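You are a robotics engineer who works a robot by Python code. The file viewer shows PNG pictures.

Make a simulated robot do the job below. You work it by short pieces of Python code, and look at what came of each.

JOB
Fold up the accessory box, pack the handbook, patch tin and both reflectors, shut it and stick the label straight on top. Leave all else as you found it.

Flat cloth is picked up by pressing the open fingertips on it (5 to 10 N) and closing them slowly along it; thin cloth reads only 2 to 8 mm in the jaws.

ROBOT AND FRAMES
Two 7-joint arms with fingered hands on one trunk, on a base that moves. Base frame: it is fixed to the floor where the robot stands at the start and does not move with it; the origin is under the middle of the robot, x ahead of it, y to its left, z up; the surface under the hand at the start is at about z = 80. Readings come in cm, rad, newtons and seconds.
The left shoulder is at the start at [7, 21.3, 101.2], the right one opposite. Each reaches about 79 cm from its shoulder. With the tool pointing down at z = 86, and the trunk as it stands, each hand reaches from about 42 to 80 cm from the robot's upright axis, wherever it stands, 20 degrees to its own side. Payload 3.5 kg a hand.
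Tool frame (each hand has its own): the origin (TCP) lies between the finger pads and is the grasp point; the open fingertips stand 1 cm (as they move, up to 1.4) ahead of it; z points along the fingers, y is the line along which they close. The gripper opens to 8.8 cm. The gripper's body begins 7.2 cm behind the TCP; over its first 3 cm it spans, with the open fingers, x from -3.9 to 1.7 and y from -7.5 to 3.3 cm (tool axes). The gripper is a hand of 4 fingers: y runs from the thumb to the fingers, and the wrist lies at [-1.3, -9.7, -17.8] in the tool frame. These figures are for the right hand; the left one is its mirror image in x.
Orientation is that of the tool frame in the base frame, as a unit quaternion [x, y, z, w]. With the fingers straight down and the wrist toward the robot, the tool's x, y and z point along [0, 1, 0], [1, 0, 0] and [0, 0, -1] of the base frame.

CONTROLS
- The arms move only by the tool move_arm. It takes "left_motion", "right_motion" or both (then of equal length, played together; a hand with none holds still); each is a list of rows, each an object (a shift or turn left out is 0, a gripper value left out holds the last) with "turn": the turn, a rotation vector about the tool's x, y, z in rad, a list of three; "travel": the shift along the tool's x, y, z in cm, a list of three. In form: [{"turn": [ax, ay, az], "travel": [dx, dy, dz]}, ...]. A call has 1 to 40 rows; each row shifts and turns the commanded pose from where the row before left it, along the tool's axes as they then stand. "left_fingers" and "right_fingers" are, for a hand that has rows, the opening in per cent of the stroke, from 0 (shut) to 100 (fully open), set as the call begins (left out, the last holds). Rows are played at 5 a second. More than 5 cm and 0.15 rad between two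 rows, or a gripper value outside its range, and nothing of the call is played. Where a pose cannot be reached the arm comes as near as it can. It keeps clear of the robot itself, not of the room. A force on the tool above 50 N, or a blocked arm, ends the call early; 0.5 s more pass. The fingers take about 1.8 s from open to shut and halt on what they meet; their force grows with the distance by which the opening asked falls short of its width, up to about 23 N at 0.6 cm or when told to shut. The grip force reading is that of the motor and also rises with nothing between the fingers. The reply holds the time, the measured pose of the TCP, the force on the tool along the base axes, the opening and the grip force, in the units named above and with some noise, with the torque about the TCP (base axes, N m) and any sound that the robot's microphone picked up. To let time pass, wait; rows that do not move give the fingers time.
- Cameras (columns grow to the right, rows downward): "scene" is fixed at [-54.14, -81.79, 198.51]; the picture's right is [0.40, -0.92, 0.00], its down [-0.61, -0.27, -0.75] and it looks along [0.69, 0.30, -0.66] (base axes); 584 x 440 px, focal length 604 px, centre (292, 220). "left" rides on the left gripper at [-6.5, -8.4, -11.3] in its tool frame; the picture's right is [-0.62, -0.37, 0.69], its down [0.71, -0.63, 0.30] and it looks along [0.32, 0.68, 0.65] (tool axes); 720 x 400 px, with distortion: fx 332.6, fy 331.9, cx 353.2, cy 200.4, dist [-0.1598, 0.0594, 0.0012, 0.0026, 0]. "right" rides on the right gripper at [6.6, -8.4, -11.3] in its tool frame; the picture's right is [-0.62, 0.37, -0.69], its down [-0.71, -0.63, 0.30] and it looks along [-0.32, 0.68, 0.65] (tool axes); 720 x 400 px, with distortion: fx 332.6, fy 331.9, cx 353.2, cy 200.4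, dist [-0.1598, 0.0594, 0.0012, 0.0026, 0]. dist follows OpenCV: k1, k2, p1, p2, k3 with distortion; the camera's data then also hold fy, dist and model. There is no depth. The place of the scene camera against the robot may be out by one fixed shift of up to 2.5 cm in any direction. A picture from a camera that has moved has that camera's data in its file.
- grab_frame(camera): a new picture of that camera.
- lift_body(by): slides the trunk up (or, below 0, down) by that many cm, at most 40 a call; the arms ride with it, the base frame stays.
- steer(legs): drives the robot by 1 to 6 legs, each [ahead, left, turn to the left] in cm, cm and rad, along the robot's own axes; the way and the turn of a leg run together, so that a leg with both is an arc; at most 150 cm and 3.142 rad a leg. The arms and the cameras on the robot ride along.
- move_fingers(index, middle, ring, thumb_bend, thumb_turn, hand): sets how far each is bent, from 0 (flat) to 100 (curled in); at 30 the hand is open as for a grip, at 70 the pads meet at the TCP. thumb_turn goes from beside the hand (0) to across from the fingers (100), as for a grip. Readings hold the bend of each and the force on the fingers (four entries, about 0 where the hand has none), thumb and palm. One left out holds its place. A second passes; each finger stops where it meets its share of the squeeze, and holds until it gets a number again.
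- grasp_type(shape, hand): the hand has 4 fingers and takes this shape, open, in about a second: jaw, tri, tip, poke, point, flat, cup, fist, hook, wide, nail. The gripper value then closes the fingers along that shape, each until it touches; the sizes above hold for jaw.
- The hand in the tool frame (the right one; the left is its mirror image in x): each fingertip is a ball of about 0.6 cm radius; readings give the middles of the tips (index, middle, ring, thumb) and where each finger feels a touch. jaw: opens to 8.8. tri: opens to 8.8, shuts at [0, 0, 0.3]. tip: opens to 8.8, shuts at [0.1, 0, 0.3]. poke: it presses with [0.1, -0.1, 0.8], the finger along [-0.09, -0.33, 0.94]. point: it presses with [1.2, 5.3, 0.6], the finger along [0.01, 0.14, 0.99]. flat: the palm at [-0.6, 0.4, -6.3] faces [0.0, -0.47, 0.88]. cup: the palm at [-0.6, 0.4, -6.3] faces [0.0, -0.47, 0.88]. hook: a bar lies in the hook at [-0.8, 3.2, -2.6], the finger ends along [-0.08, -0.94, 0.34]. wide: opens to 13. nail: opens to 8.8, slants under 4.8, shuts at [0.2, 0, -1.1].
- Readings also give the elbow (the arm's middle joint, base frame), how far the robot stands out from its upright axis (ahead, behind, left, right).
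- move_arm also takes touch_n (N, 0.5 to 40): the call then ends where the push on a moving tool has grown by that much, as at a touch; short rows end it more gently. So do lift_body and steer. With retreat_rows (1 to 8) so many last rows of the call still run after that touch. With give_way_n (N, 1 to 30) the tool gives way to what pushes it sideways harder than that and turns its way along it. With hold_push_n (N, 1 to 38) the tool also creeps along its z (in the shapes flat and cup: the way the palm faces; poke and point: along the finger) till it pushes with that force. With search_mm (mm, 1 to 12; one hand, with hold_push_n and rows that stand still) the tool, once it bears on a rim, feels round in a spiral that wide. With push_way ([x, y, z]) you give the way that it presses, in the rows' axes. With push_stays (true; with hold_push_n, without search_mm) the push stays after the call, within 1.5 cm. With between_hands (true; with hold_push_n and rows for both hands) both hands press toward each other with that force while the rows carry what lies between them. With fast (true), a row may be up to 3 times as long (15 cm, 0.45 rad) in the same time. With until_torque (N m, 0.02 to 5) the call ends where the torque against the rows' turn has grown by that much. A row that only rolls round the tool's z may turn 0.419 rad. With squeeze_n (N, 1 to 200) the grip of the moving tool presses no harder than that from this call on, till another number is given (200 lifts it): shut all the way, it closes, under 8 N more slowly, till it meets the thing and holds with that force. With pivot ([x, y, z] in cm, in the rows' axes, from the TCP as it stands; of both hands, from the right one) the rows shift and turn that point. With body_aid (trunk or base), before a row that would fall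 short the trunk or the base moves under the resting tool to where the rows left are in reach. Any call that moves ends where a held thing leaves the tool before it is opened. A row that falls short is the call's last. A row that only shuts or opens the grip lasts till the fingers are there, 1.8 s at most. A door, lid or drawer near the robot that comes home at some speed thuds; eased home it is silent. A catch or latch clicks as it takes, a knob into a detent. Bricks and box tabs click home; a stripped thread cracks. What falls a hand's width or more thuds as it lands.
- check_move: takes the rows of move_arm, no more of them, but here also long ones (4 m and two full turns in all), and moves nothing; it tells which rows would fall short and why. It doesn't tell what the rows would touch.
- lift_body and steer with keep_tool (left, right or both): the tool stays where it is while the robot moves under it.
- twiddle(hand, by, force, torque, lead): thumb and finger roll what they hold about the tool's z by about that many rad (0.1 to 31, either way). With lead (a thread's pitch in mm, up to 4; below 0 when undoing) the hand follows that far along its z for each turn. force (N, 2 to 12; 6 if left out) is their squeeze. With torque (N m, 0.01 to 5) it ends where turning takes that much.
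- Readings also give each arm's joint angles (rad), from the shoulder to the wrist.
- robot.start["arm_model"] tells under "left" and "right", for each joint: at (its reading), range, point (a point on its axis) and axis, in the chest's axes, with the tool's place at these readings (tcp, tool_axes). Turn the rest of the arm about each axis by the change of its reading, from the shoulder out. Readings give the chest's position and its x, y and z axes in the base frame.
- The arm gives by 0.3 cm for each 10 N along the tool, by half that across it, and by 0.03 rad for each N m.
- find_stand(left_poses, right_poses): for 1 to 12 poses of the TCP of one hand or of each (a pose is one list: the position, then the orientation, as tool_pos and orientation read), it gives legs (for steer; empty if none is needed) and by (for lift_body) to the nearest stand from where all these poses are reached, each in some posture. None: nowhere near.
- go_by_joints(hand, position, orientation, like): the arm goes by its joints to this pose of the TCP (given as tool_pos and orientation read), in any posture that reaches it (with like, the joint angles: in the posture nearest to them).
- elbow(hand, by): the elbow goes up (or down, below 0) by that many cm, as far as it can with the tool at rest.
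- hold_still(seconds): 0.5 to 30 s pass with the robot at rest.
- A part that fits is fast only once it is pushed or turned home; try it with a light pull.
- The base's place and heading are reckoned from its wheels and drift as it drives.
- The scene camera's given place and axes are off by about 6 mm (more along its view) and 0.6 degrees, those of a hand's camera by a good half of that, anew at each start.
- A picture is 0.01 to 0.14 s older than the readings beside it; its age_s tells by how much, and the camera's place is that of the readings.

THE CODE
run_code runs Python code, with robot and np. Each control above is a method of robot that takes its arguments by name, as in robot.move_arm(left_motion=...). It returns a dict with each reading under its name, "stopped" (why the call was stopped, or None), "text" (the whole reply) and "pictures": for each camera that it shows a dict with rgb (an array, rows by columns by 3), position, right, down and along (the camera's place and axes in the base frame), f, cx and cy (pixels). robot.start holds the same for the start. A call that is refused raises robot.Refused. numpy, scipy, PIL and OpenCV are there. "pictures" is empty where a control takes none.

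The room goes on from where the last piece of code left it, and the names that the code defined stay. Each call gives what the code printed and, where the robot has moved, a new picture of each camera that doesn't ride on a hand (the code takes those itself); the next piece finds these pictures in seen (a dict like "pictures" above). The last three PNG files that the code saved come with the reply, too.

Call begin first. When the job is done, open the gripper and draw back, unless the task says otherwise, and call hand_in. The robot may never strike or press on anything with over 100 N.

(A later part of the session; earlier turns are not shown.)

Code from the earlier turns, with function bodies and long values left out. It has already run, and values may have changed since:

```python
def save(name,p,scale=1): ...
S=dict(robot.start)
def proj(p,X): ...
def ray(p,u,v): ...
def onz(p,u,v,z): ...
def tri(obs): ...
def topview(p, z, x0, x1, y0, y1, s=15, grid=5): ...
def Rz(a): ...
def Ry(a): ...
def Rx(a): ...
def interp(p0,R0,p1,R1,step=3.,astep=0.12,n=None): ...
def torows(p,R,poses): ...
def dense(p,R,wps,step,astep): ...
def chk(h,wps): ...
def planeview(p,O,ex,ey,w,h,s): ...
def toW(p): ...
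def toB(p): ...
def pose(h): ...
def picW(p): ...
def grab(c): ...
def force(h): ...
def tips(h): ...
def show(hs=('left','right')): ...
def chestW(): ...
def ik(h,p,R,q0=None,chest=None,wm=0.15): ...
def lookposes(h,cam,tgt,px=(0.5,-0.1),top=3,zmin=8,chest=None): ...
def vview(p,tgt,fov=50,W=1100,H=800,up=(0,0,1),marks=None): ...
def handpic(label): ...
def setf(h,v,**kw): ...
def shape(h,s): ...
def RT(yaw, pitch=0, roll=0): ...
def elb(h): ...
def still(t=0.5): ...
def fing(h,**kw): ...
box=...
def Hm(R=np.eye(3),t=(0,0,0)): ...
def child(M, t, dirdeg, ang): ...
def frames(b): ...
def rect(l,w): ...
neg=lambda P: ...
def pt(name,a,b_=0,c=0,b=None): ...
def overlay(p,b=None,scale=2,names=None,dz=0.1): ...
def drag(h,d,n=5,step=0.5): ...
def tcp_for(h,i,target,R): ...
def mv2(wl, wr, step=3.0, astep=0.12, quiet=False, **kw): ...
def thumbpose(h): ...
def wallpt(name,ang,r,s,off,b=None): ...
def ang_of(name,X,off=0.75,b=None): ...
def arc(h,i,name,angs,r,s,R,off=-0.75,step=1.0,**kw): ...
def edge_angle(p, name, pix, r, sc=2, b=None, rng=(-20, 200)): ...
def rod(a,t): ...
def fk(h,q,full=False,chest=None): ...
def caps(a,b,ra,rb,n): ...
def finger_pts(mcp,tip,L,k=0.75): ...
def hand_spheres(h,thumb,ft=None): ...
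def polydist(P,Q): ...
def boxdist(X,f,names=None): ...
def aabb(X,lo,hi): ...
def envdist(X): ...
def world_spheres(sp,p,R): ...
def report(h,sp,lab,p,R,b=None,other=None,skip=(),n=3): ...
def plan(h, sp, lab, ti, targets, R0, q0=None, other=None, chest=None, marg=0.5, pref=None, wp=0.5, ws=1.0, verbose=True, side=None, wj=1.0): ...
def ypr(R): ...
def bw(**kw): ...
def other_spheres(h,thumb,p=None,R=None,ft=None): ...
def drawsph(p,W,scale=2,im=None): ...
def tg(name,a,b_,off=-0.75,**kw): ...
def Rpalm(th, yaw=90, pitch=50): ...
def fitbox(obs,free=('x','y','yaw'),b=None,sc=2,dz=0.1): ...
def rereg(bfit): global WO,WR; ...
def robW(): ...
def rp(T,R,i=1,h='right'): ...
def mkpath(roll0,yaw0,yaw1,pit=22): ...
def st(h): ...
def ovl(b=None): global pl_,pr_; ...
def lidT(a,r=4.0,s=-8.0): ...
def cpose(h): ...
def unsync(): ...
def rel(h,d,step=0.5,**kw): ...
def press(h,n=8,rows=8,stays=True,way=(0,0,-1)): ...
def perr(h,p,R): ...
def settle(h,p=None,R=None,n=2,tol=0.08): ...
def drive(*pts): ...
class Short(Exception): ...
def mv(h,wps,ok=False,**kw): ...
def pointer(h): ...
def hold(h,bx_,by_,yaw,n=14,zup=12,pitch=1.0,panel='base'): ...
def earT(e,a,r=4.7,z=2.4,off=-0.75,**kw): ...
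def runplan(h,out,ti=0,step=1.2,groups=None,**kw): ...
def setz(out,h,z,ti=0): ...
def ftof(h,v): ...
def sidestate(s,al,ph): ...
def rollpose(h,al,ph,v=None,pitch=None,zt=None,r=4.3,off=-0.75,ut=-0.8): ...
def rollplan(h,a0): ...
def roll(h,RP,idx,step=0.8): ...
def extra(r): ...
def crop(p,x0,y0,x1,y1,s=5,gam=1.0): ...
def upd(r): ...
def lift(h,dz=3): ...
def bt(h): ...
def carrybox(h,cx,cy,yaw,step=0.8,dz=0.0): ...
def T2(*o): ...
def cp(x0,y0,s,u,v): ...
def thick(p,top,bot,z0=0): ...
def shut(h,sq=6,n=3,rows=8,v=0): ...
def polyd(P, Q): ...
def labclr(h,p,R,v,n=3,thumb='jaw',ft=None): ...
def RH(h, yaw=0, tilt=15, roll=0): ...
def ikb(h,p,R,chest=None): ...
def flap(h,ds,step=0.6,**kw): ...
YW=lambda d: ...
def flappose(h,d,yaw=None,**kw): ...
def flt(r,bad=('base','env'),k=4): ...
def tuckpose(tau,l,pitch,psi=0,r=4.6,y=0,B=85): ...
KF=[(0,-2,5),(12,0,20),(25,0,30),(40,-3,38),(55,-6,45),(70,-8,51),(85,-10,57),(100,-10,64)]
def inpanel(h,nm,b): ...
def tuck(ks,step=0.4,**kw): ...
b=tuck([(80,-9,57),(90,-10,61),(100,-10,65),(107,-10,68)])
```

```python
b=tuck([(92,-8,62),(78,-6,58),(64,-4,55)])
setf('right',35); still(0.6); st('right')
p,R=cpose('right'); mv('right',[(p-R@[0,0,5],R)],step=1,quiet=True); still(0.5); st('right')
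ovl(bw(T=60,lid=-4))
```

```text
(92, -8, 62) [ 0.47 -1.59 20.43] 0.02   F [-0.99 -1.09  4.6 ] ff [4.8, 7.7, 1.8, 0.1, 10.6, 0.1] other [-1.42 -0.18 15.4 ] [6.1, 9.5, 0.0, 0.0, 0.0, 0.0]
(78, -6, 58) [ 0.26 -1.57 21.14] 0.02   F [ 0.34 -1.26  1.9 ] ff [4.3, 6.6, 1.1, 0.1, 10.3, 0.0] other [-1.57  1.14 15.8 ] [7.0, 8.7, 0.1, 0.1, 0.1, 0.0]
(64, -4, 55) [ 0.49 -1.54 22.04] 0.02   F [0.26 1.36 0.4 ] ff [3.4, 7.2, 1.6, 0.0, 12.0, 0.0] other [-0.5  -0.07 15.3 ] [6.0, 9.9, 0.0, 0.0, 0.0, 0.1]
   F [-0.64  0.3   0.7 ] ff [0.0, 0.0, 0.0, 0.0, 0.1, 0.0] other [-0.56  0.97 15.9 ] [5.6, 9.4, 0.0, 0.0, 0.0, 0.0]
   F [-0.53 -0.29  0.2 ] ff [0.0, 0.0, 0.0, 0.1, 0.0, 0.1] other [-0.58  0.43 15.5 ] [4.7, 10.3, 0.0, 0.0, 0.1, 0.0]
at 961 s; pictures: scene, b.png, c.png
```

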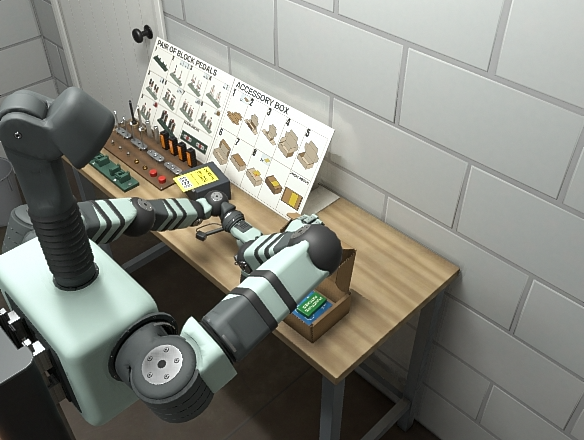

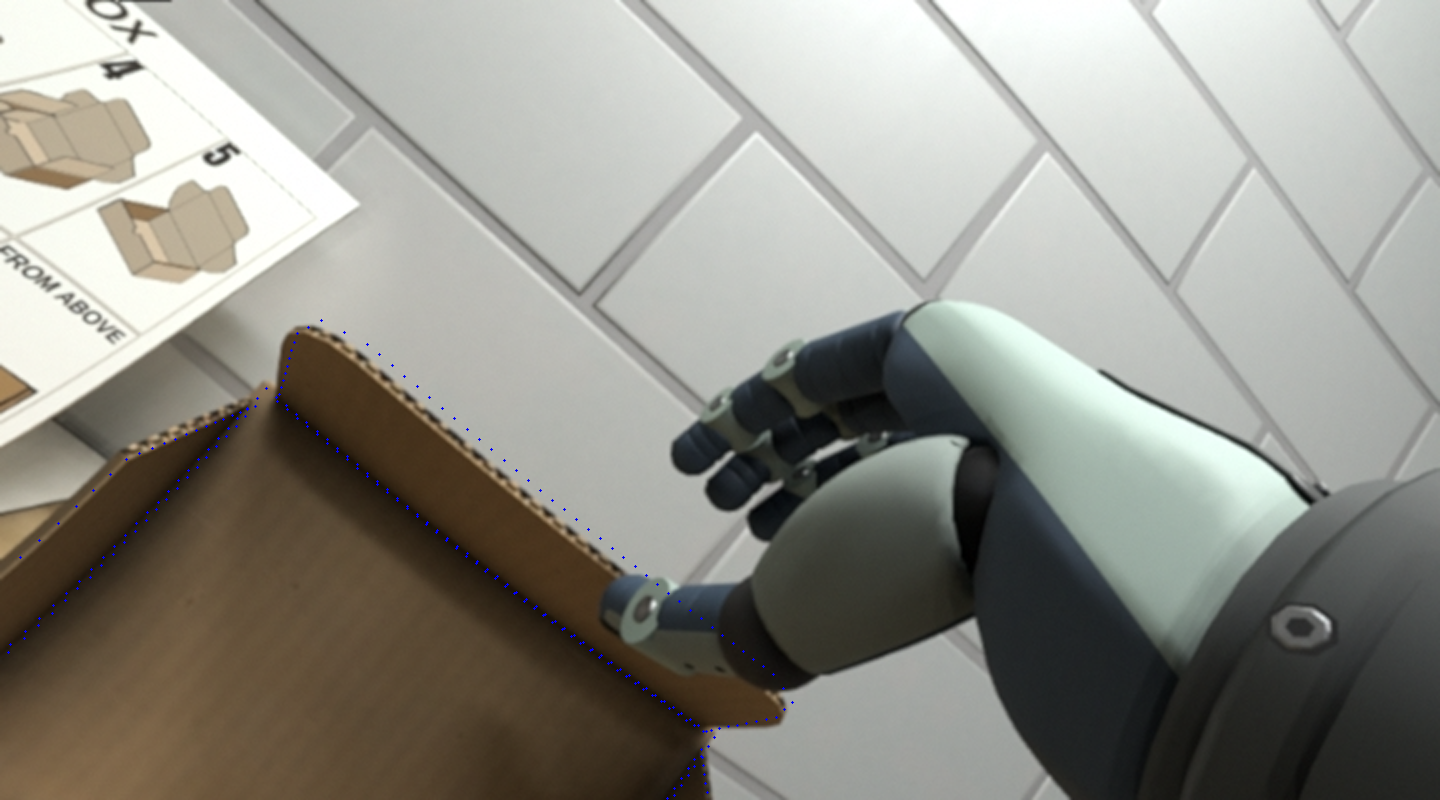

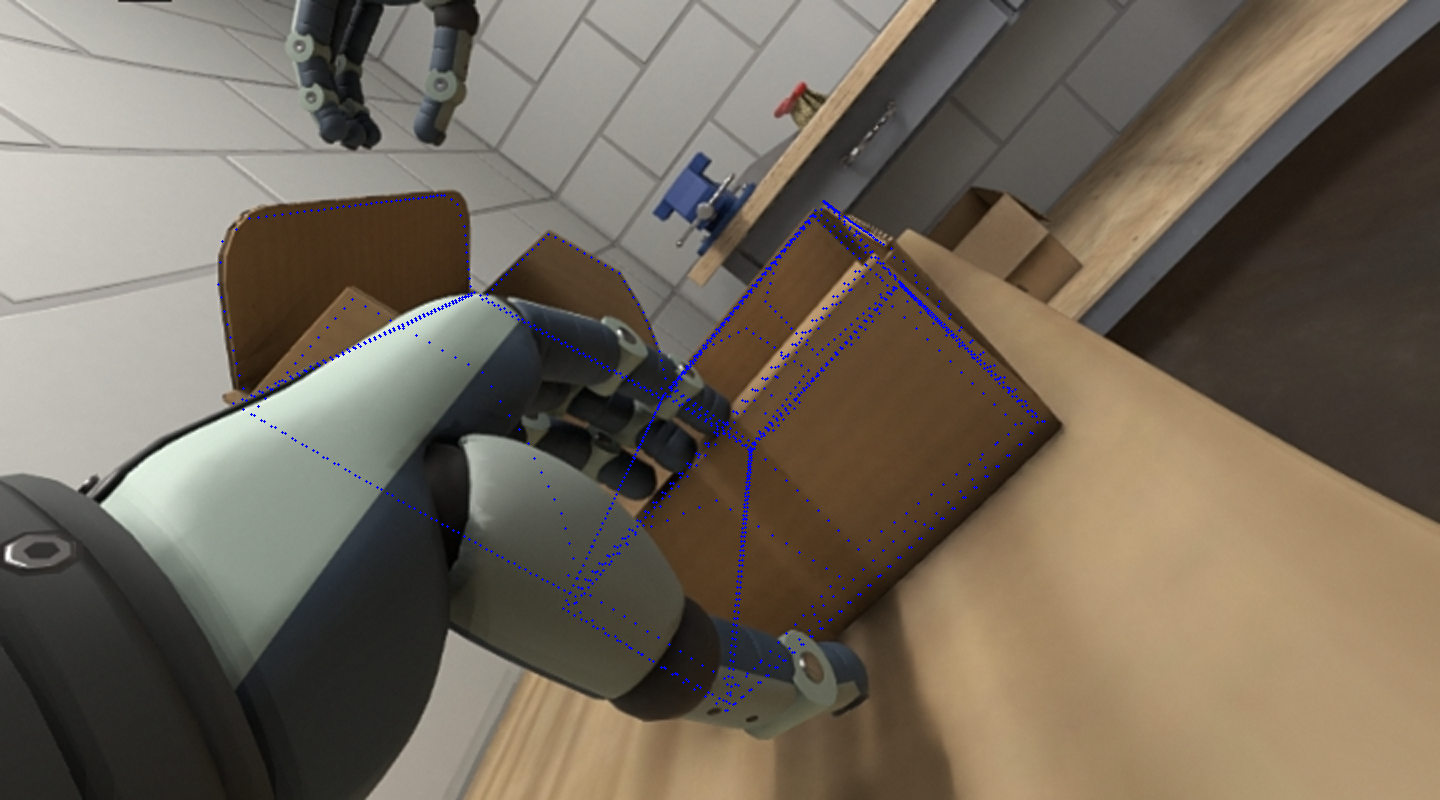

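```python
box.update(T=61,lid=-3.5,F=84)
YC=4.0
def closepose(th,tau,B,v=None,pitch=None,uf=2.8,rt=3.7,off=0.75,offt=0.75,psi=0):
    b=bw(B=B,lid=180-B-th,T=tau); Fp=pt('lid',12.95-uf,YC-0.9,-off,b)
    if pitch is None:
        Tt=pt('T',rt,YC-0.9,-offt,b); d=Rz(-box['yaw'])@(Fp-Tt)
        pitch=np.degrees(np.arctan2(d[2],d[0])); v=(np.linalg.norm(d)/2-0.58)/0.0445
    R=RT(box['yaw'],pitch)@Ry(psi); return Fp-R@ftof('right',v)[1],R,float(v),b
CP=[closepose(98.5,61,85,100,-25,uf=2.3,off=2.0),closepose(98.5,61,85,100,-25,uf=2.3),closepose(88,61,90,100,-22,uf=2.4),closepose(76,61,90,100,-17,uf=2.6),closepose(64,61,90,100,-12),closepose(54,61,90,100,-10),closepose(46,61,90,95,-10),
 closepose(44,61,90,offt=1.0),closepose(42,75,88),closepose(39,88,86),closepose(36,101,85),closepose(30,102,85),closepose(24,102,85),closepose(19,102,85)]
othL=other_spheres('left','jaw',ft=ftof('left',70)); q=None
for i,(p,R,v,b) in enumerate(CP):
    sp,lab=hand_spheres('right','jaw',ft=ftof('right',v)); q,e,m=ikb('right',p,R)
    print(i,np.round(p,1),'pitch %.0f v %.0f e %.1f m %.2f'%(ypr(R)[1],v,e,m),report('right',sp,lab,p,R,b=b,other=othL,n=9))
```

```text
0 [ 1.5  2.5 19.1] pitch -25 v 100 e 1.1 m 0.00 th/T -0.2 t1/lid 1.3 t0/lid 1.4 t2/lid 1.5 f0/lid 1.7 f0/T 1.7 f2/lid 1.7 f2/T 1.7 f1/lid 2.0
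1 [ 0.3  2.5 19.3] pitch -25 v 100 e 1.5 m 0.00 t1/lid 0.0 t0/lid 0.2 t2/lid 0.2 f0/lid 0.4 f0/T 0.4 f2/lid 0.4 f2/T 0.4 th/T 0.7 f1/lid 0.8
2 [-2.3  2.6 19.3] pitch -22 v 100 e 0.1 m 0.00 t1/lid 0.0 t0/lid 0.2 t2/lid 0.2 f0/lid 0.5 f2/lid 0.6 th/T 0.7 f0/T 0.7 f2/T 0.8 f1/lid 0.8
3 [-4.6  2.7 18.5] pitch -17 v 100 e 0.0 m 0.15 t1/lid 0.0 t0/lid 0.2 t2/lid 0.3 th/T 0.7 f0/lid 0.7 f2/lid 0.7 f1/lid 0.9 f0/T 1.1 f2/T 1.1
4 [-6.8  2.8 17.3] pitch -12 v 100 e 0.0 m 0.24 t1/lid 0.0 t0/lid 0.2 t2/lid 0.3 th/T 0.7 f0/lid 0.8 f2/lid 0.9 f1/lid 1.0 t3/T 1.1 f0/T 1.4
5 [-8.4  2.8 16.4] pitch -10 v 100 e 0.0 m 0.26 t1/lid 0.0 t0/lid 0.2 t2/lid 0.3 f0/lid 0.9 f2/lid 1.0 f1/lid 1.0 t3/T 1.1 th/T 1.2 f0/T 1.7
6 [-9.4  2.8 15.5] pitch -10 v 95 e 0.0 m 0.27 t1/lid 0.0 t0/lid 0.1 t2/lid 0.3 f0/lid 1.0 f1/lid 1.1 f2/lid 1.1 t3/T 1.4 th/T 1.9 f0/T 2.0
7 [-8.1  2.8 15.1] pitch -11 v 60 e 0.0 m 0.25 t0/lid -0.0 t1/lid 0.0 t3/T 0.3 t2/lid 0.4 f0/lid 1.0 f1/lid 1.0 th/T 1.3 f2/lid 1.5 t1/T 2.2
8 [-8.2  2.8 14.2] pitch 1 v 55 e 0.0 m 0.28 t0/lid -0.0 t1/lid 0.0 t3/T 0.0 t2/lid 0.3 f0/lid 0.9 f1/lid 1.1 th/T 1.1 f2/lid 1.3 t2/T 2.1
9 [-8.2  2.9 13.2] pitch 11 v 52 e 0.0 m 0.49 t0/lid -0.1 t1/lid 0.0 t3/T 0.1 t2/lid 0.1 f0/lid 0.9 f1/lid 1.1 f2/lid 1.2 th/T 1.2 t2/T 2.0
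10 [-8.2  2.8 12.4] pitch 22 v 47 e 0.0 m 0.54 t0/lid -0.1 t1/lid 0.0 t2/lid 0.1 t3/T 0.1 f0/lid 0.8 f1/lid 1.1 f2/lid 1.1 th/T 1.3 f0/T 1.9
11 [-8.7  2.8 11.2] pitch 29 v 47 e 0.0 m 0.51 t0/lid -0.1 t1/lid 0.0 t2/lid 0.1 t3/T 0.1 f0/lid 0.8 f1/lid 1.1 f2/lid 1.1 th/T 1.3 f0/T 1.9
12 [-9.1  2.9 10.1] pitch 35 v 47 e 0.0 m 0.46 t0/lid -0.1 t1/lid 0.0 t2/lid 0.1 t3/T 0.1 f0/lid 0.8 f1/lid 1.1 f2/lid 1.1 th/F 1.1 th/T 1.3
13 [-9.4  2.9  9. ] pitch 40 v 47 e 0.0 m 0.41 th/F -0.1 t0/lid -0.1 t1/lid 0.0 t2/lid 0.1 t3/T 0.1 t3/F 0.6 f0/lid 0.8 f1/lid 1.1 f2/lid 1.1
at 961 s; pictures: none, as the robot has not moved
```

```python
c0,A0=chestW(); print(c0)
pLh=pose('left')
for d in [(0,0,0),(0,7,0),(3,7,0),(3,10,0),(3,7,-6)]:
    ch=(c0+d,A0); s=str(d)+' left %.2f |'%ikb('left',*pLh,chest=ch)[2]
    for psi in (0,12,24):
        K=[closepose(98.5,61,85,100,-25,uf=2.3,psi=psi),closepose(64,61,90,100,-12,psi=psi),closepose(44,61,90,psi=psi),closepose(19,102,85,psi=psi)]
        s+=' psi%d '%psi+str([round(m,2) if e<0.1 else -round(e,1) for p,R,v,b in K for q,e,m in [ikb('right',p,R,chest=ch)]])
    print(s)
print(ikb('right',*CP[1][:2]))
```

```text
[-61.    -0.22  42.38]
(0, 0, 0) left 0.54 | psi0 [-1.5, 0.24, 0.26, 0.41] psi12 [0.07, 0.42, 0.44, 0.37] psi24 [0.27, 0.59, 0.62, 0.45]
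(0, 7, 0) left 0.61 | psi0 [0.1, 0.43, 0.45, 0.42] psi12 [0.28, 0.61, 0.63, 0.37] psi24 [0.47, 0.78, 0.79, 0.51]
(3, 7, 0) left 0.81 | psi0 [0.21, 0.45, 0.46, 0.31] psi12 [0.4, 0.64, 0.65, 0.4] psi24 [0.58, 0.73, 0.66, 0.47]
(3, 10, 0) left 0.82 | psi0 [0.3, 0.53, 0.54, 0.32] psi12 [0.48, 0.71, 0.68, 0.4] psi24 [0.64, 0.7, 0.63, 0.5]
(3, 7, -6) left 0.83 | psi0 [0.19, 0.46, 0.47, 0.29] psi12 [0.38, 0.64, 0.65, 0.42] psi24 [0.57, 0.71, 0.61, 0.45]
(array([ 1.85, -0.4 ,  0.32,  0.63,  0.42, -0.92,  0.06]), 1.5263693765716968, 7.022271653056578e-12)
at 961 s; pictures: none, as the robot has not moved
```

```python
lift('left',2.0)
p,R=cpose('right'); mv('right',[(p+[-4,-3,3],RT(10,25))],quiet=True,fingers=100,squeeze_n=200)
x,y,h=robW(); d=Rz(-h)@[3,7,0]
r=upd(robot.steer(legs=[[float(d[0]),float(d[1]),0]],keep_tool='both')); print(r['stopped']); unsync(); print(robW()); show()
still(0.5); ovl()
```

```text
None
(np.float64(-58.663126445965574), np.float64(6.084547312637752), np.float64(-2.551140033053089))
  left p [-5.73 12.41  7.61] F [ 0.15  0.48 -0.2 ] w 6.3 ff [0.0, 0.0, 0.0, 0.0, 0.1, 0.0] j [ 1.29  0.35  0.4   0.68 -1.27 -0.69 -1.08]
  right p [-7.68 -5.4  28.  ] F [-0.29  0.22 -0.2 ] w 8.24 ff [0.1, 0.0, 0.0, 0.0, 0.0, 0.0] j [ 2.25  0.55  0.89  2.29  0.76  0.81 -0.25]
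at 968 s; pictures: scene, b.png, c.png
```

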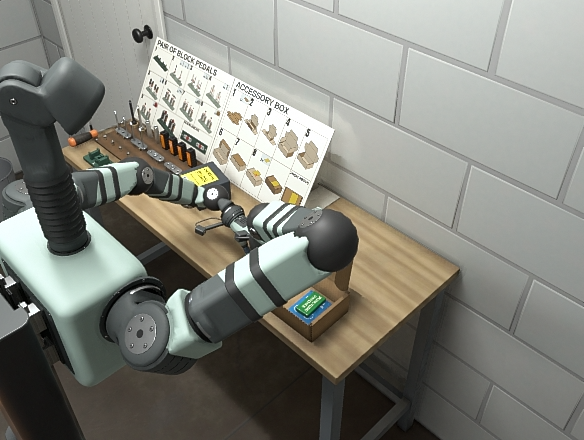

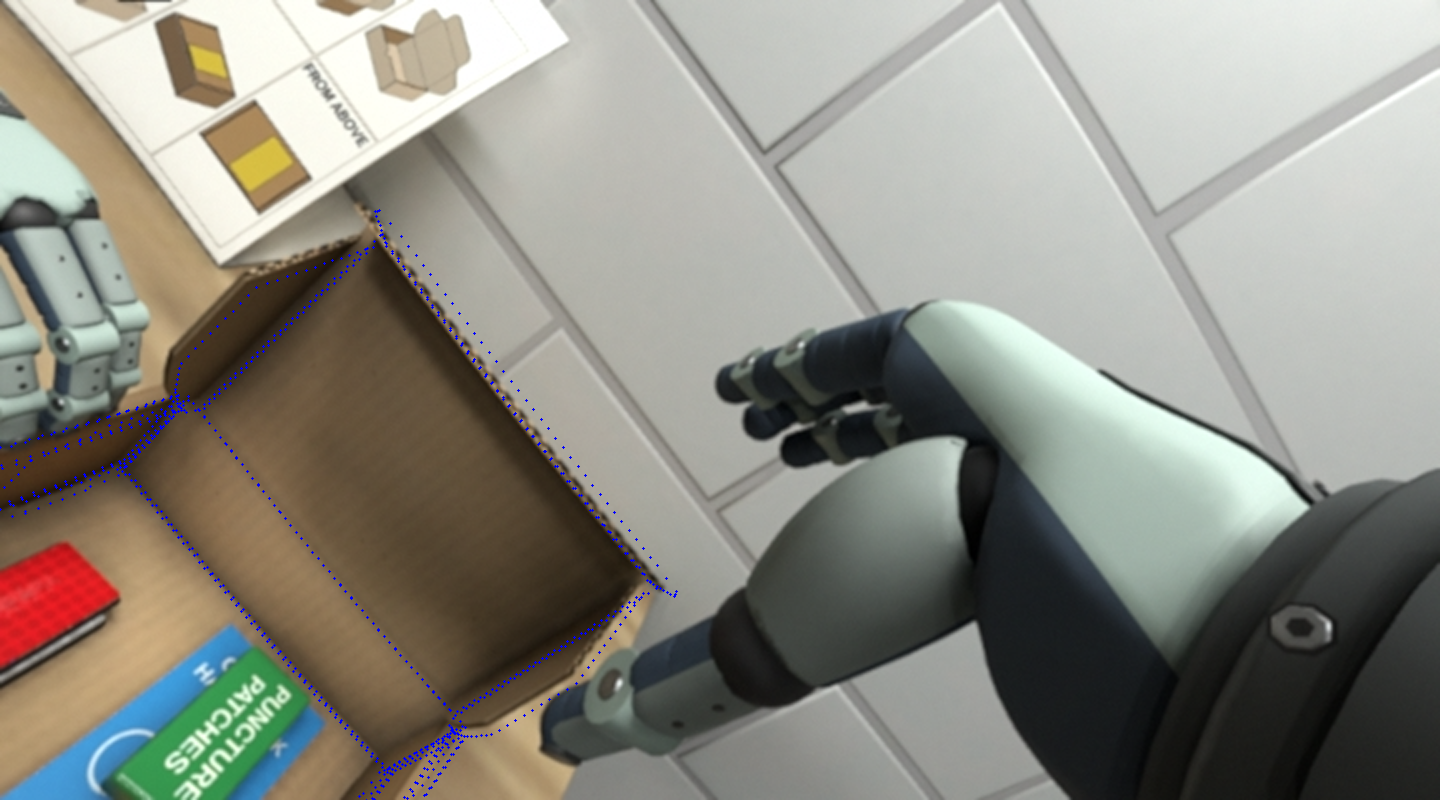

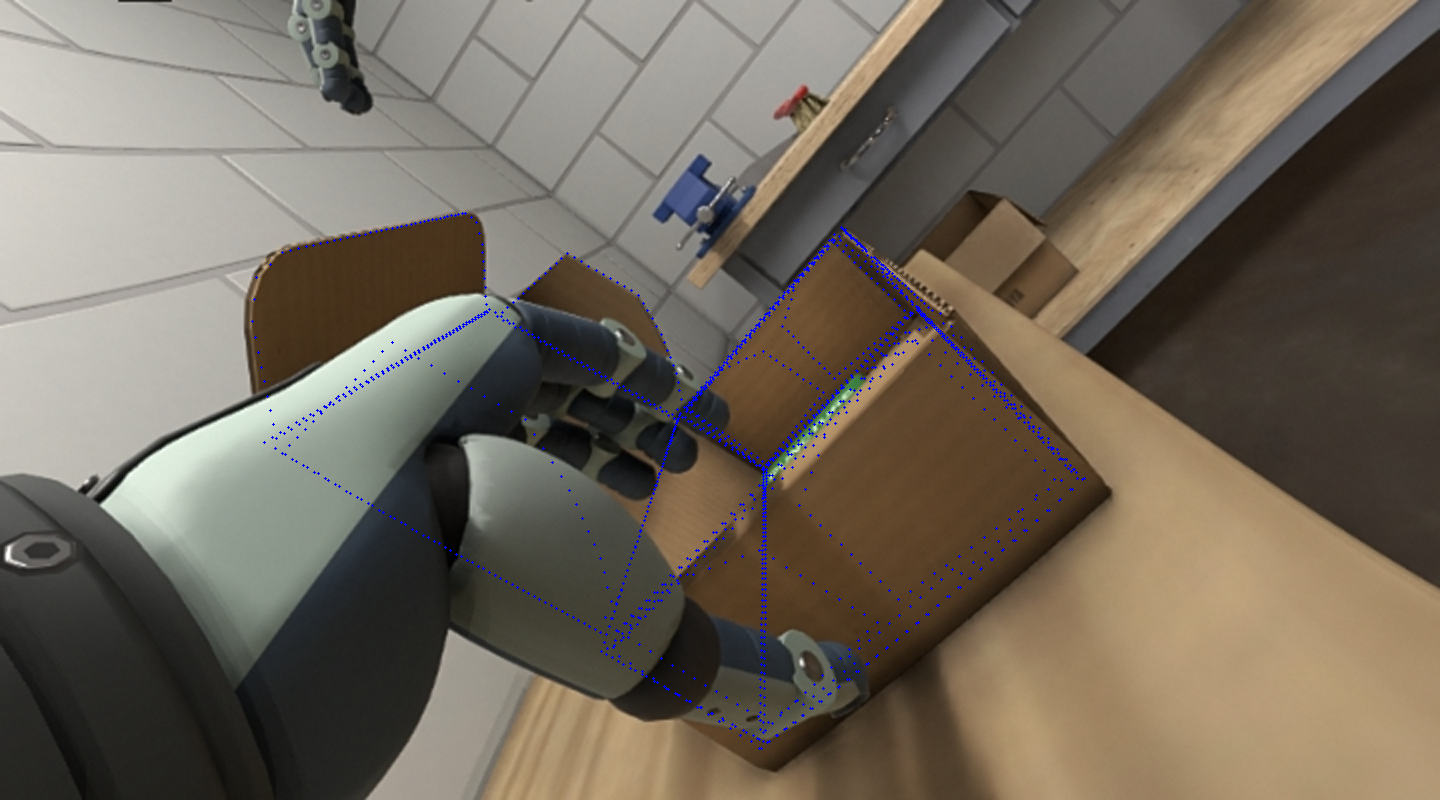

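```python
box['c']=box['c']+[0,0.15,0]
t=bt('left'); print(t)
dy=10.8-t[1,1]; dz=7.5-t[1,2]
rel('left',[0,dy,dz],step=0.6,quiet=True); settle('left'); print(bt('left'))
press('left',19,rows=12); print(bt('left'))
print(S['right_fingertips'],ftof('right',100))
def closepose(th,tau,B,v=None,pitch=None,uf=2.8,rt=3.7,off=0.75,offt=0.75,psi=8):
    b=bw(B=B,lid=180-B-th,T=tau); Fp=pt('lid',12.95-uf,YC-0.9,-off,b)
    if pitch is None:
        Tt=pt('T',rt,YC-0.9,-offt,b); d=Rz(-box['yaw'])@(Fp-Tt)
        pitch=np.degrees(np.arctan2(d[2],d[0])); v=(np.linalg.norm(d)/2-0.58)/0.0445
    R=RT(box['yaw'],pitch)@Ry(psi); return Fp-R@ftof('right',v)[1],R,float(v),b
CP=[closepose(98.5,61,85,100,-25,uf=2.0,off=1.4,psi=10),closepose(98.5,61,85,100,-25,uf=2.2,psi=10),closepose(88,61,90,100,-22,uf=2.4,psi=10),closepose(76,61,90,100,-17,uf=2.6),closepose(64,61,90,100,-12),closepose(54,61,90,100,-10),closepose(46,61,90,95,-10),
 closepose(44,61,90,offt=1.0),closepose(42,75,88),closepose(39,88,86),closepose(36,101,85),closepose(30,102,85),closepose(24,102,85),closepose(20,102,85)]
othL=other_spheres('left','jaw',ft=ftof('left',70))
for i,(p,R,v,b) in enumerate(CP):
    sp,lab=hand_spheres('right','jaw',ft=ftof('right',v)); q,e,m=ikb('right',p,R)
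    print(i,np.round(p,1),'pitch %.0f v %.0f e %.1f m %.2f'%(ypr(R)[1],v,e,m),report('right',sp,lab,p,R,b=b,other=othL,n=9))
p,R,v,b=CP[0]; sp,lab=hand_spheres('right','jaw',ft=ftof('right',100))
for s in (1,2,3,4,6): print(s,report('right',sp,lab,p-R@[0,0,s],R,b=b,n=4))
print(chk('right',[(p-R@[0,0,7],R)]+[c[:2] for c in CP]).split('\n')[0])
```

```text
[[-1.57 10.29  9.21]
 [-0.12 10.16  9.21]
 [ 1.34 10.42  9.53]
 [-0.97 16.48  4.99]]
[[-1.54 10.94  7.58]
 [-0.09 10.8   7.58]
 [ 1.36 11.07  7.9 ]
 [-0.95 17.12  3.36]]
  left p [-5.74 12.96  5.21] F [ 0.52 -0.56 21.  ] w 6.24 ff [11.0, 9.8, 0.0, 0.1, 0.0, 0.0] j [ 1.1   0.36  0.77  0.52 -1.13 -0.98 -1.2 ]
[[-1.56 10.84  7.04]
 [-0.13 10.91  6.96]
 [ 1.25 11.16  7.17]
 [-0.97 17.01  2.5 ]]
[[0.49, 4.87, 0.16], [-0.91, 4.84, 0.26], [-2.22, 5.0, 0.12], [0.09, -5.01, 0.04]] [[ 0.52  4.95  0.15]
 [-0.88  4.86  0.31]
 [-2.35  4.98  0.02]
 [-0.03 -5.04  0.08]]
0 [ 1.   2.6 19.6] pitch -25 v 100 e 0.0 m 0.32 th/T 0.4 t1/lid 0.7 t2/lid 0.8 t0/lid 0.9 f2/lid 1.0 f2/T 1.0 f0/lid 1.1 f0/T 1.2 f1/lid 1.4
1 [ 0.4  2.6 19.5] pitch -25 v 100 e 0.0 m 0.34 t1/lid 0.0 t2/lid 0.1 t0/lid 0.2 f2/lid 0.4 f2/T 0.4 f0/lid 0.5 f0/T 0.5 f1/lid 0.7 th/T 0.8
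2 [-2.3  2.7 19.4] pitch -22 v 100 e 0.0 m 0.46 t1/lid 0.0 t2/lid 0.1 t0/lid 0.3 f2/lid 0.5 f0/lid 0.6 f2/T 0.7 th/T 0.7 f0/T 0.8 f1/lid 0.8
3 [-4.6  2.8 18.6] pitch -17 v 100 e 0.0 m 0.51 t1/lid 0.0 t2/lid 0.2 t0/lid 0.3 f2/lid 0.6 th/T 0.7 f0/lid 0.8 f1/lid 0.9 f2/T 1.0 f0/T 1.1
4 [-6.8  2.9 17.5] pitch -12 v 100 e 0.0 m 0.56 t1/lid 0.0 t2/lid 0.2 t0/lid 0.3 f2/lid 0.7 th/T 0.8 f0/lid 0.9 f1/lid 1.0 t3/T 1.1 f2/T 1.4
5 [-8.4  2.9 16.5] pitch -10 v 100 e 0.0 m 0.57 t1/lid 0.0 t2/lid 0.2 t0/lid 0.3 f2/lid 0.9 f1/lid 1.0 f0/lid 1.0 t3/T 1.1 th/T 1.3 f2/T 1.7
6 [-9.4  2.9 15.6] pitch -10 v 95 e 0.0 m 0.57 t1/lid 0.0 t2/lid 0.1 t0/lid 0.3 f2/lid 1.0 f1/lid 1.0 f0/lid 1.1 t3/T 1.5 th/T 2.0 f0/T 2.0
7 [-8.1  2.9 15.3] pitch -11 v 60 e 0.0 m 0.57 t1/lid 0.0 t0/lid 0.1 t2/lid 0.2 t3/T 0.4 f1/lid 1.0 f0/lid 1.2 f2/lid 1.3 th/T 1.4 t0/T 2.1
8 [-8.2  2.9 14.3] pitch 1 v 55 e 0.0 m 0.58 t1/lid 0.0 t0/lid 0.1 t2/lid 0.1 t3/T 0.2 f1/lid 1.1 f0/lid 1.1 f2/lid 1.1 th/T 1.2 t0/T 2.1
9 [-8.2  3.  13.4] pitch 11 v 52 e 0.0 m 0.55 t1/lid 0.0 t2/lid 0.0 t0/lid 0.1 t3/T 0.2 f0/lid 1.0 f2/lid 1.0 f1/lid 1.1 th/T 1.3 t0/T 2.1
10 [-8.2  2.9 12.5] pitch 22 v 47 e 0.0 m 0.55 t2/lid -0.0 t0/lid 0.0 t1/lid 0.0 t3/T 0.2 f0/lid 0.9 f2/lid 1.0 f1/lid 1.1 th/T 1.4 f0/T 1.9
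11 [-8.8  3.  11.3] pitch 29 v 47 e 0.0 m 0.54 t2/lid -0.0 t0/lid 0.0 t1/lid 0.0 t3/T 0.2 f0/lid 0.9 f2/lid 1.0 f1/lid 1.1 th/T 1.4 f0/T 1.9
12 [-9.2  3.  10.2] pitch 35 v 47 e 0.0 m 0.50 t2/lid -0.0 t0/lid 0.0 t1/lid 0.0 t3/T 0.2 f0/lid 0.9 f2/lid 1.0 f1/lid 1.1 th/F 1.2 th/T 1.4
13 [-9.4  3.   9.3] pitch 39 v 47 e 0.0 m 0.41 t2/lid -0.0 t0/lid 0.0 t1/lid 0.0 t3/T 0.2 th/F 0.2 t3/F 0.7 f0/lid 0.9 f2/lid 1.0 f1/lid 1.1
1 th/T 0.8 t1/lid 0.9 t2/lid 1.1 t0/lid 1.1
2 th/T 1.2 t1/lid 1.2 t1/T 1.2 t2/lid 1.4
3 t3/T 1.5 th/T 1.6 t1/lid 1.7 t1/T 1.7
4 t3/T 1.9 th/T 2.2 t1/lid 2.4 t1/T 2.4
6 t3/T 3.4 th/T 3.9 t1/lid 4.1 t1/T 4.1
every row is in reach
at 974 s; pictures: scene
```

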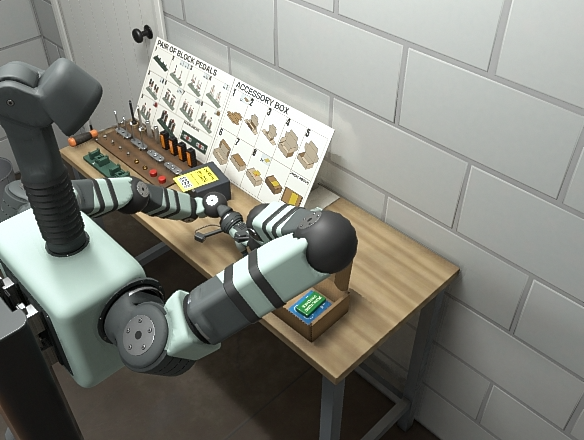

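```python
def close(idx,step=0.7,CP_=None):
    for i in idx:
        p,R,v,b=(CP_ or CP)[i]; mv('right',[(p,R)],step=step,astep=0.05,fingers=float(np.clip(v,0,100)),quiet=True)
        print(i,'mid',inpanel('right','lid',b)[1].round(2),'th',inpanel('right','T',b)[3].round(2),end=''); st('right')
    return b
p,R,v,b=CP[0]
w=[([-2,0,33],RT(0,-5)),(p-R@[0,0,7],R)]
print(chk('right',w+[(p,R)]).split('\n')[0])
mv('right',w,quiet=True); mv('right',[(p,R)],step=1.0,quiet=True); settle('right'); st('right')
pl_=grab('left'); save('a.png',overlay(pl_,b))
b=close([1,2,3]); ovl(b)
```

```text
every row is in reach
   F [ 0.   0.  -0.2] ff [0.0, 0.0, 0.0, 0.0, 0.0, 0.0] other [-1.19 -0.84 19.6 ] [10.7, 8.3, 0.1, 0.1, 0.1, 0.0]
1 mid [10.78  3.16 -0.93] th [7.83 4.11 3.22]   F [ 0.57  0.2  -0.8 ] ff [0.0, 0.0, 0.0, 0.0, 0.0, 0.1] other [ 0.13 -0.38 19.9 ] [10.7, 8.3, 0.0, 0.1, 0.0, 0.1]
2 mid [10.57  3.21 -0.99] th [8.03 4.1  2.04]   F [ 0.81  0.39 -0.3 ] ff [0.1, 0.5, 0.2, 0.0, 0.0, 0.1] other [-0.95 -0.02 19.7 ] [10.8, 8.3, 0.0, 0.1, 0.0, 0.0]
3 mid [10.35  3.15 -1.18] th [7.82 4.11 0.97]   F [ 0.52 -0.88 -0.4 ] ff [0.0, 0.7, 0.3, 0.0, 0.0, 0.0] other [ 0.07 -0.5  18.2 ] [11.1, 7.6, 0.0, 0.1, 0.0, 0.1]
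at 983 s; pictures: scene, a.png, b.png, c.png
```

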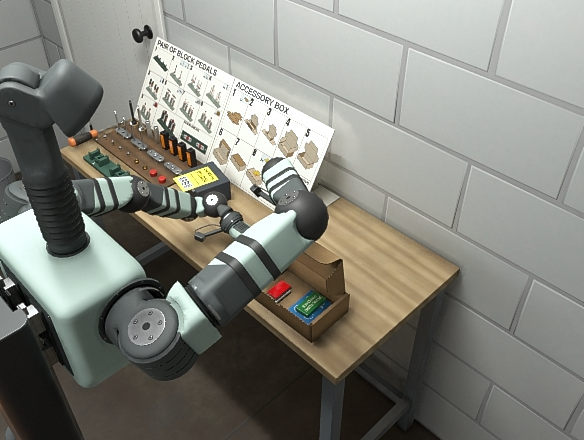

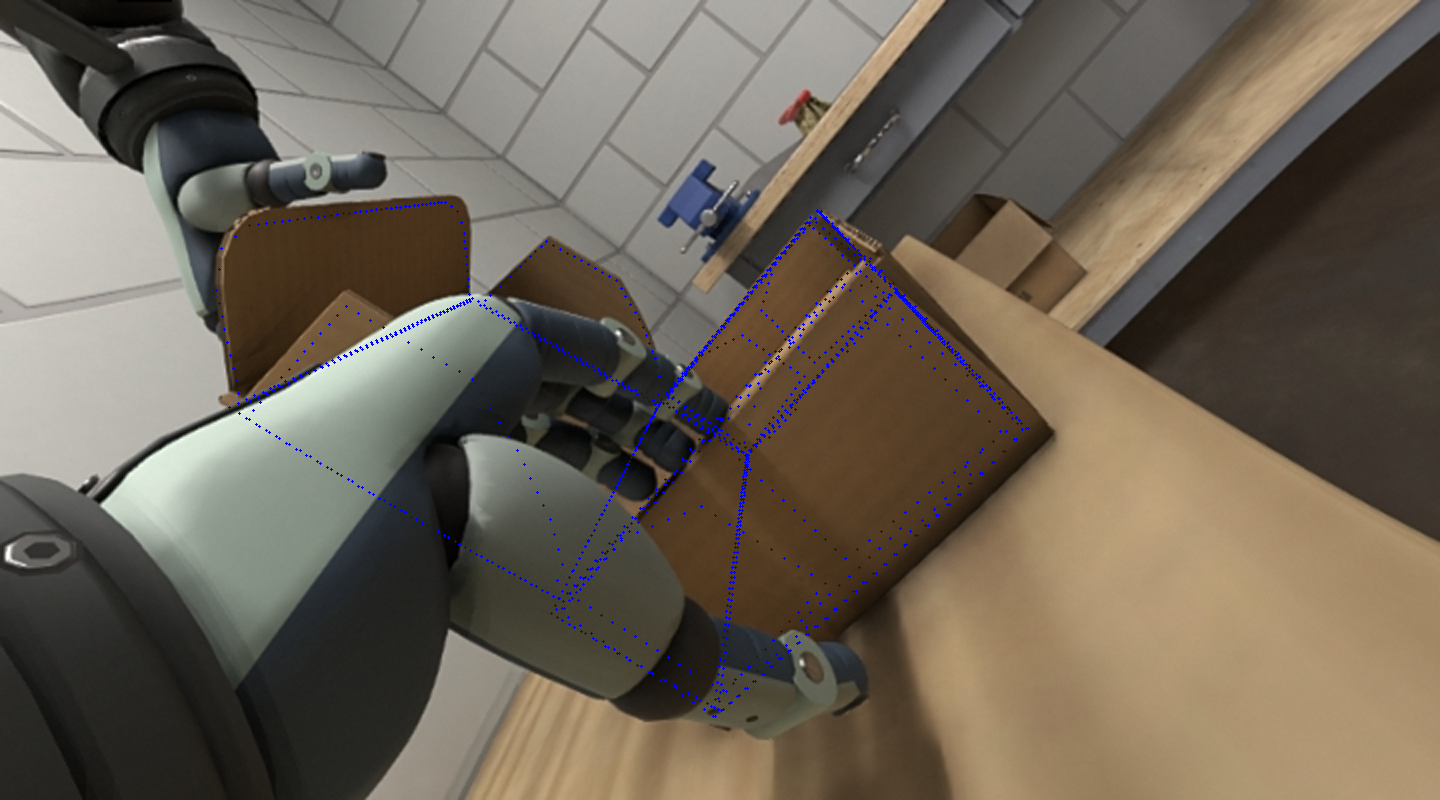

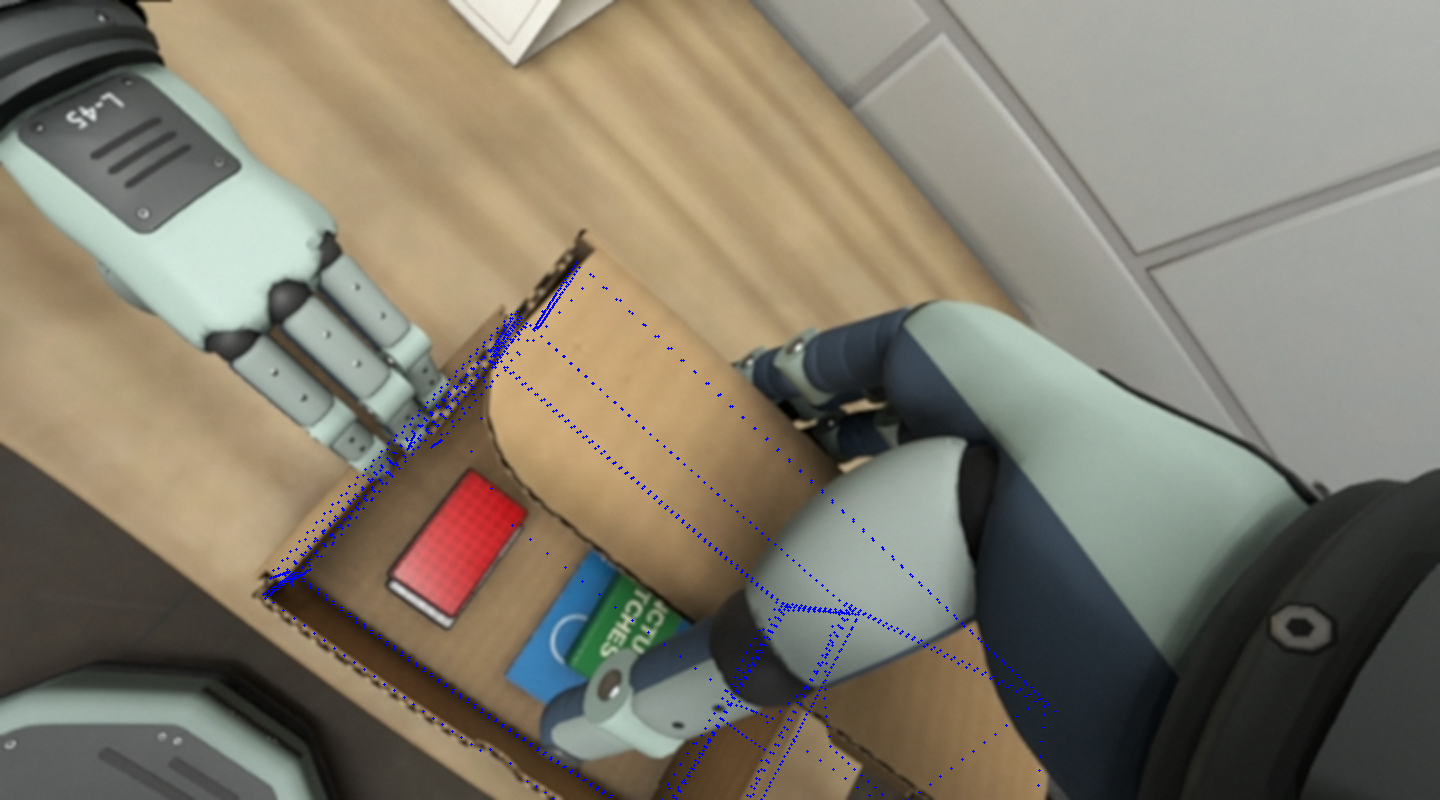

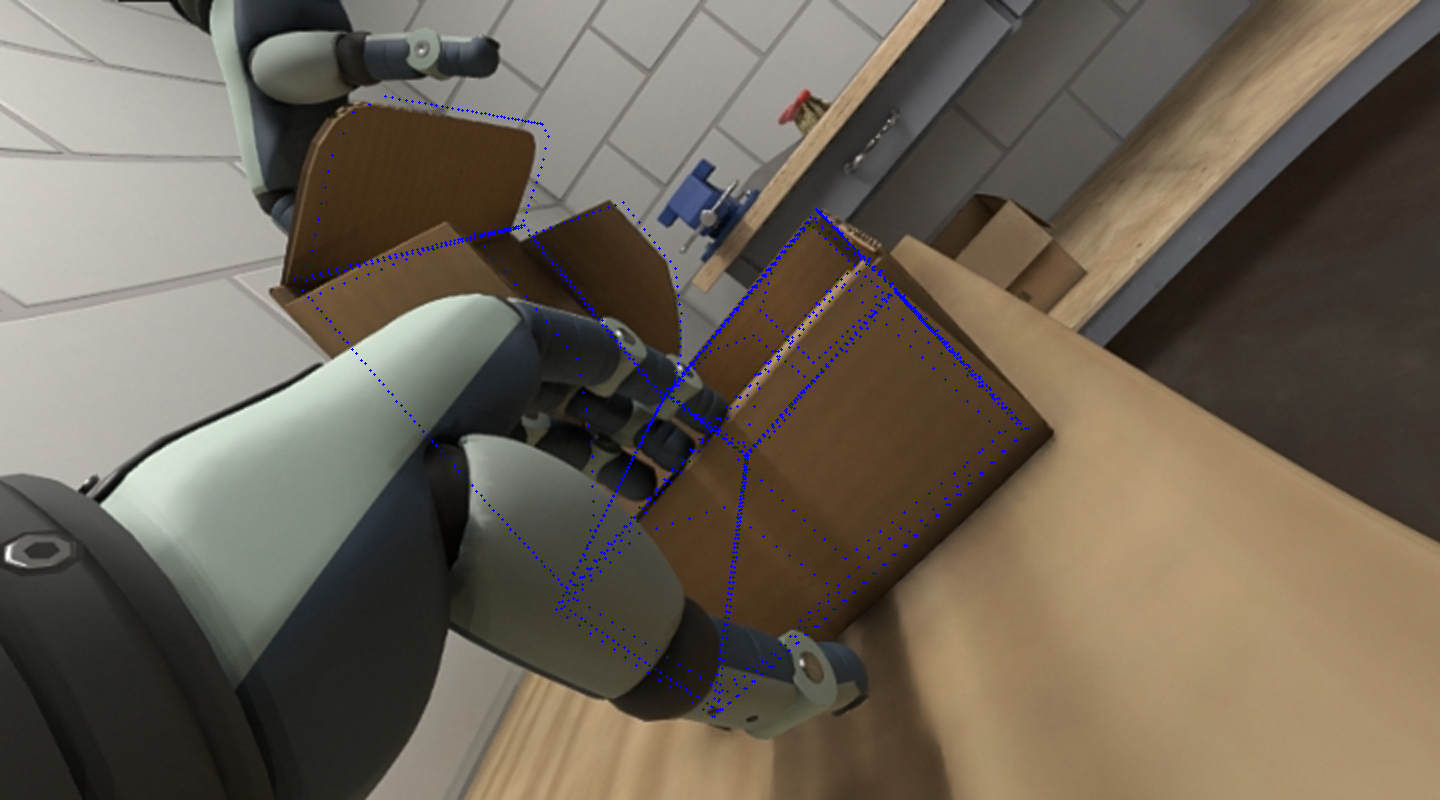

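```python
CPa=[closepose(70,61,90,100,-14,uf=2.7),CP[4],closepose(59,61,90,100,-11),CP[5]]
b=close(range(4),CP_=CPa); ovl(b)
```

```text
0 mid [10.27  3.2  -0.87] th [7.93 4.13 0.52]   F [ 1.49 -0.32  0.7 ] ff [0.3, 1.4, 0.4, 0.0, 0.0, 0.0] other [-1.44 -0.72 19.  ] [10.4, 8.6, 0.0, 0.1, 0.1, 0.0]
1 mid [ 9.96  3.16 -0.95] th [7.69 3.98 0.19]   F [ 2.26 -1.    1.7 ] ff [0.1, 2.2, 0.2, 0.0, 0.0, 0.1] other [-0.21 -0.6  19.2 ] [11.7, 7.6, 0.1, 0.0, 0.0, 0.0]
2 mid [ 9.79  3.23 -1.07] th [ 7.34  4.06 -0.41]   F [ 1.62 -1.87  1.9 ] ff [0.1, 2.5, 0.3, 0.2, 0.1, 0.0] other [-0.78 -0.81 19.6 ] [11.6, 8.0, 0.1, 0.1, 0.0, 0.0]
3 mid [10.02  3.21 -0.94] th [ 7.36  4.02 -1.19]   F [2.33 0.61 2.5 ] ff [0.0, 2.5, 0.2, 0.0, 0.0, 0.1] other [-1.82 -0.54 19.9 ] [10.4, 8.8, 0.0, 0.0, 0.0, 0.0]
at 987 s; pictures: scene, b.png, c.png
```

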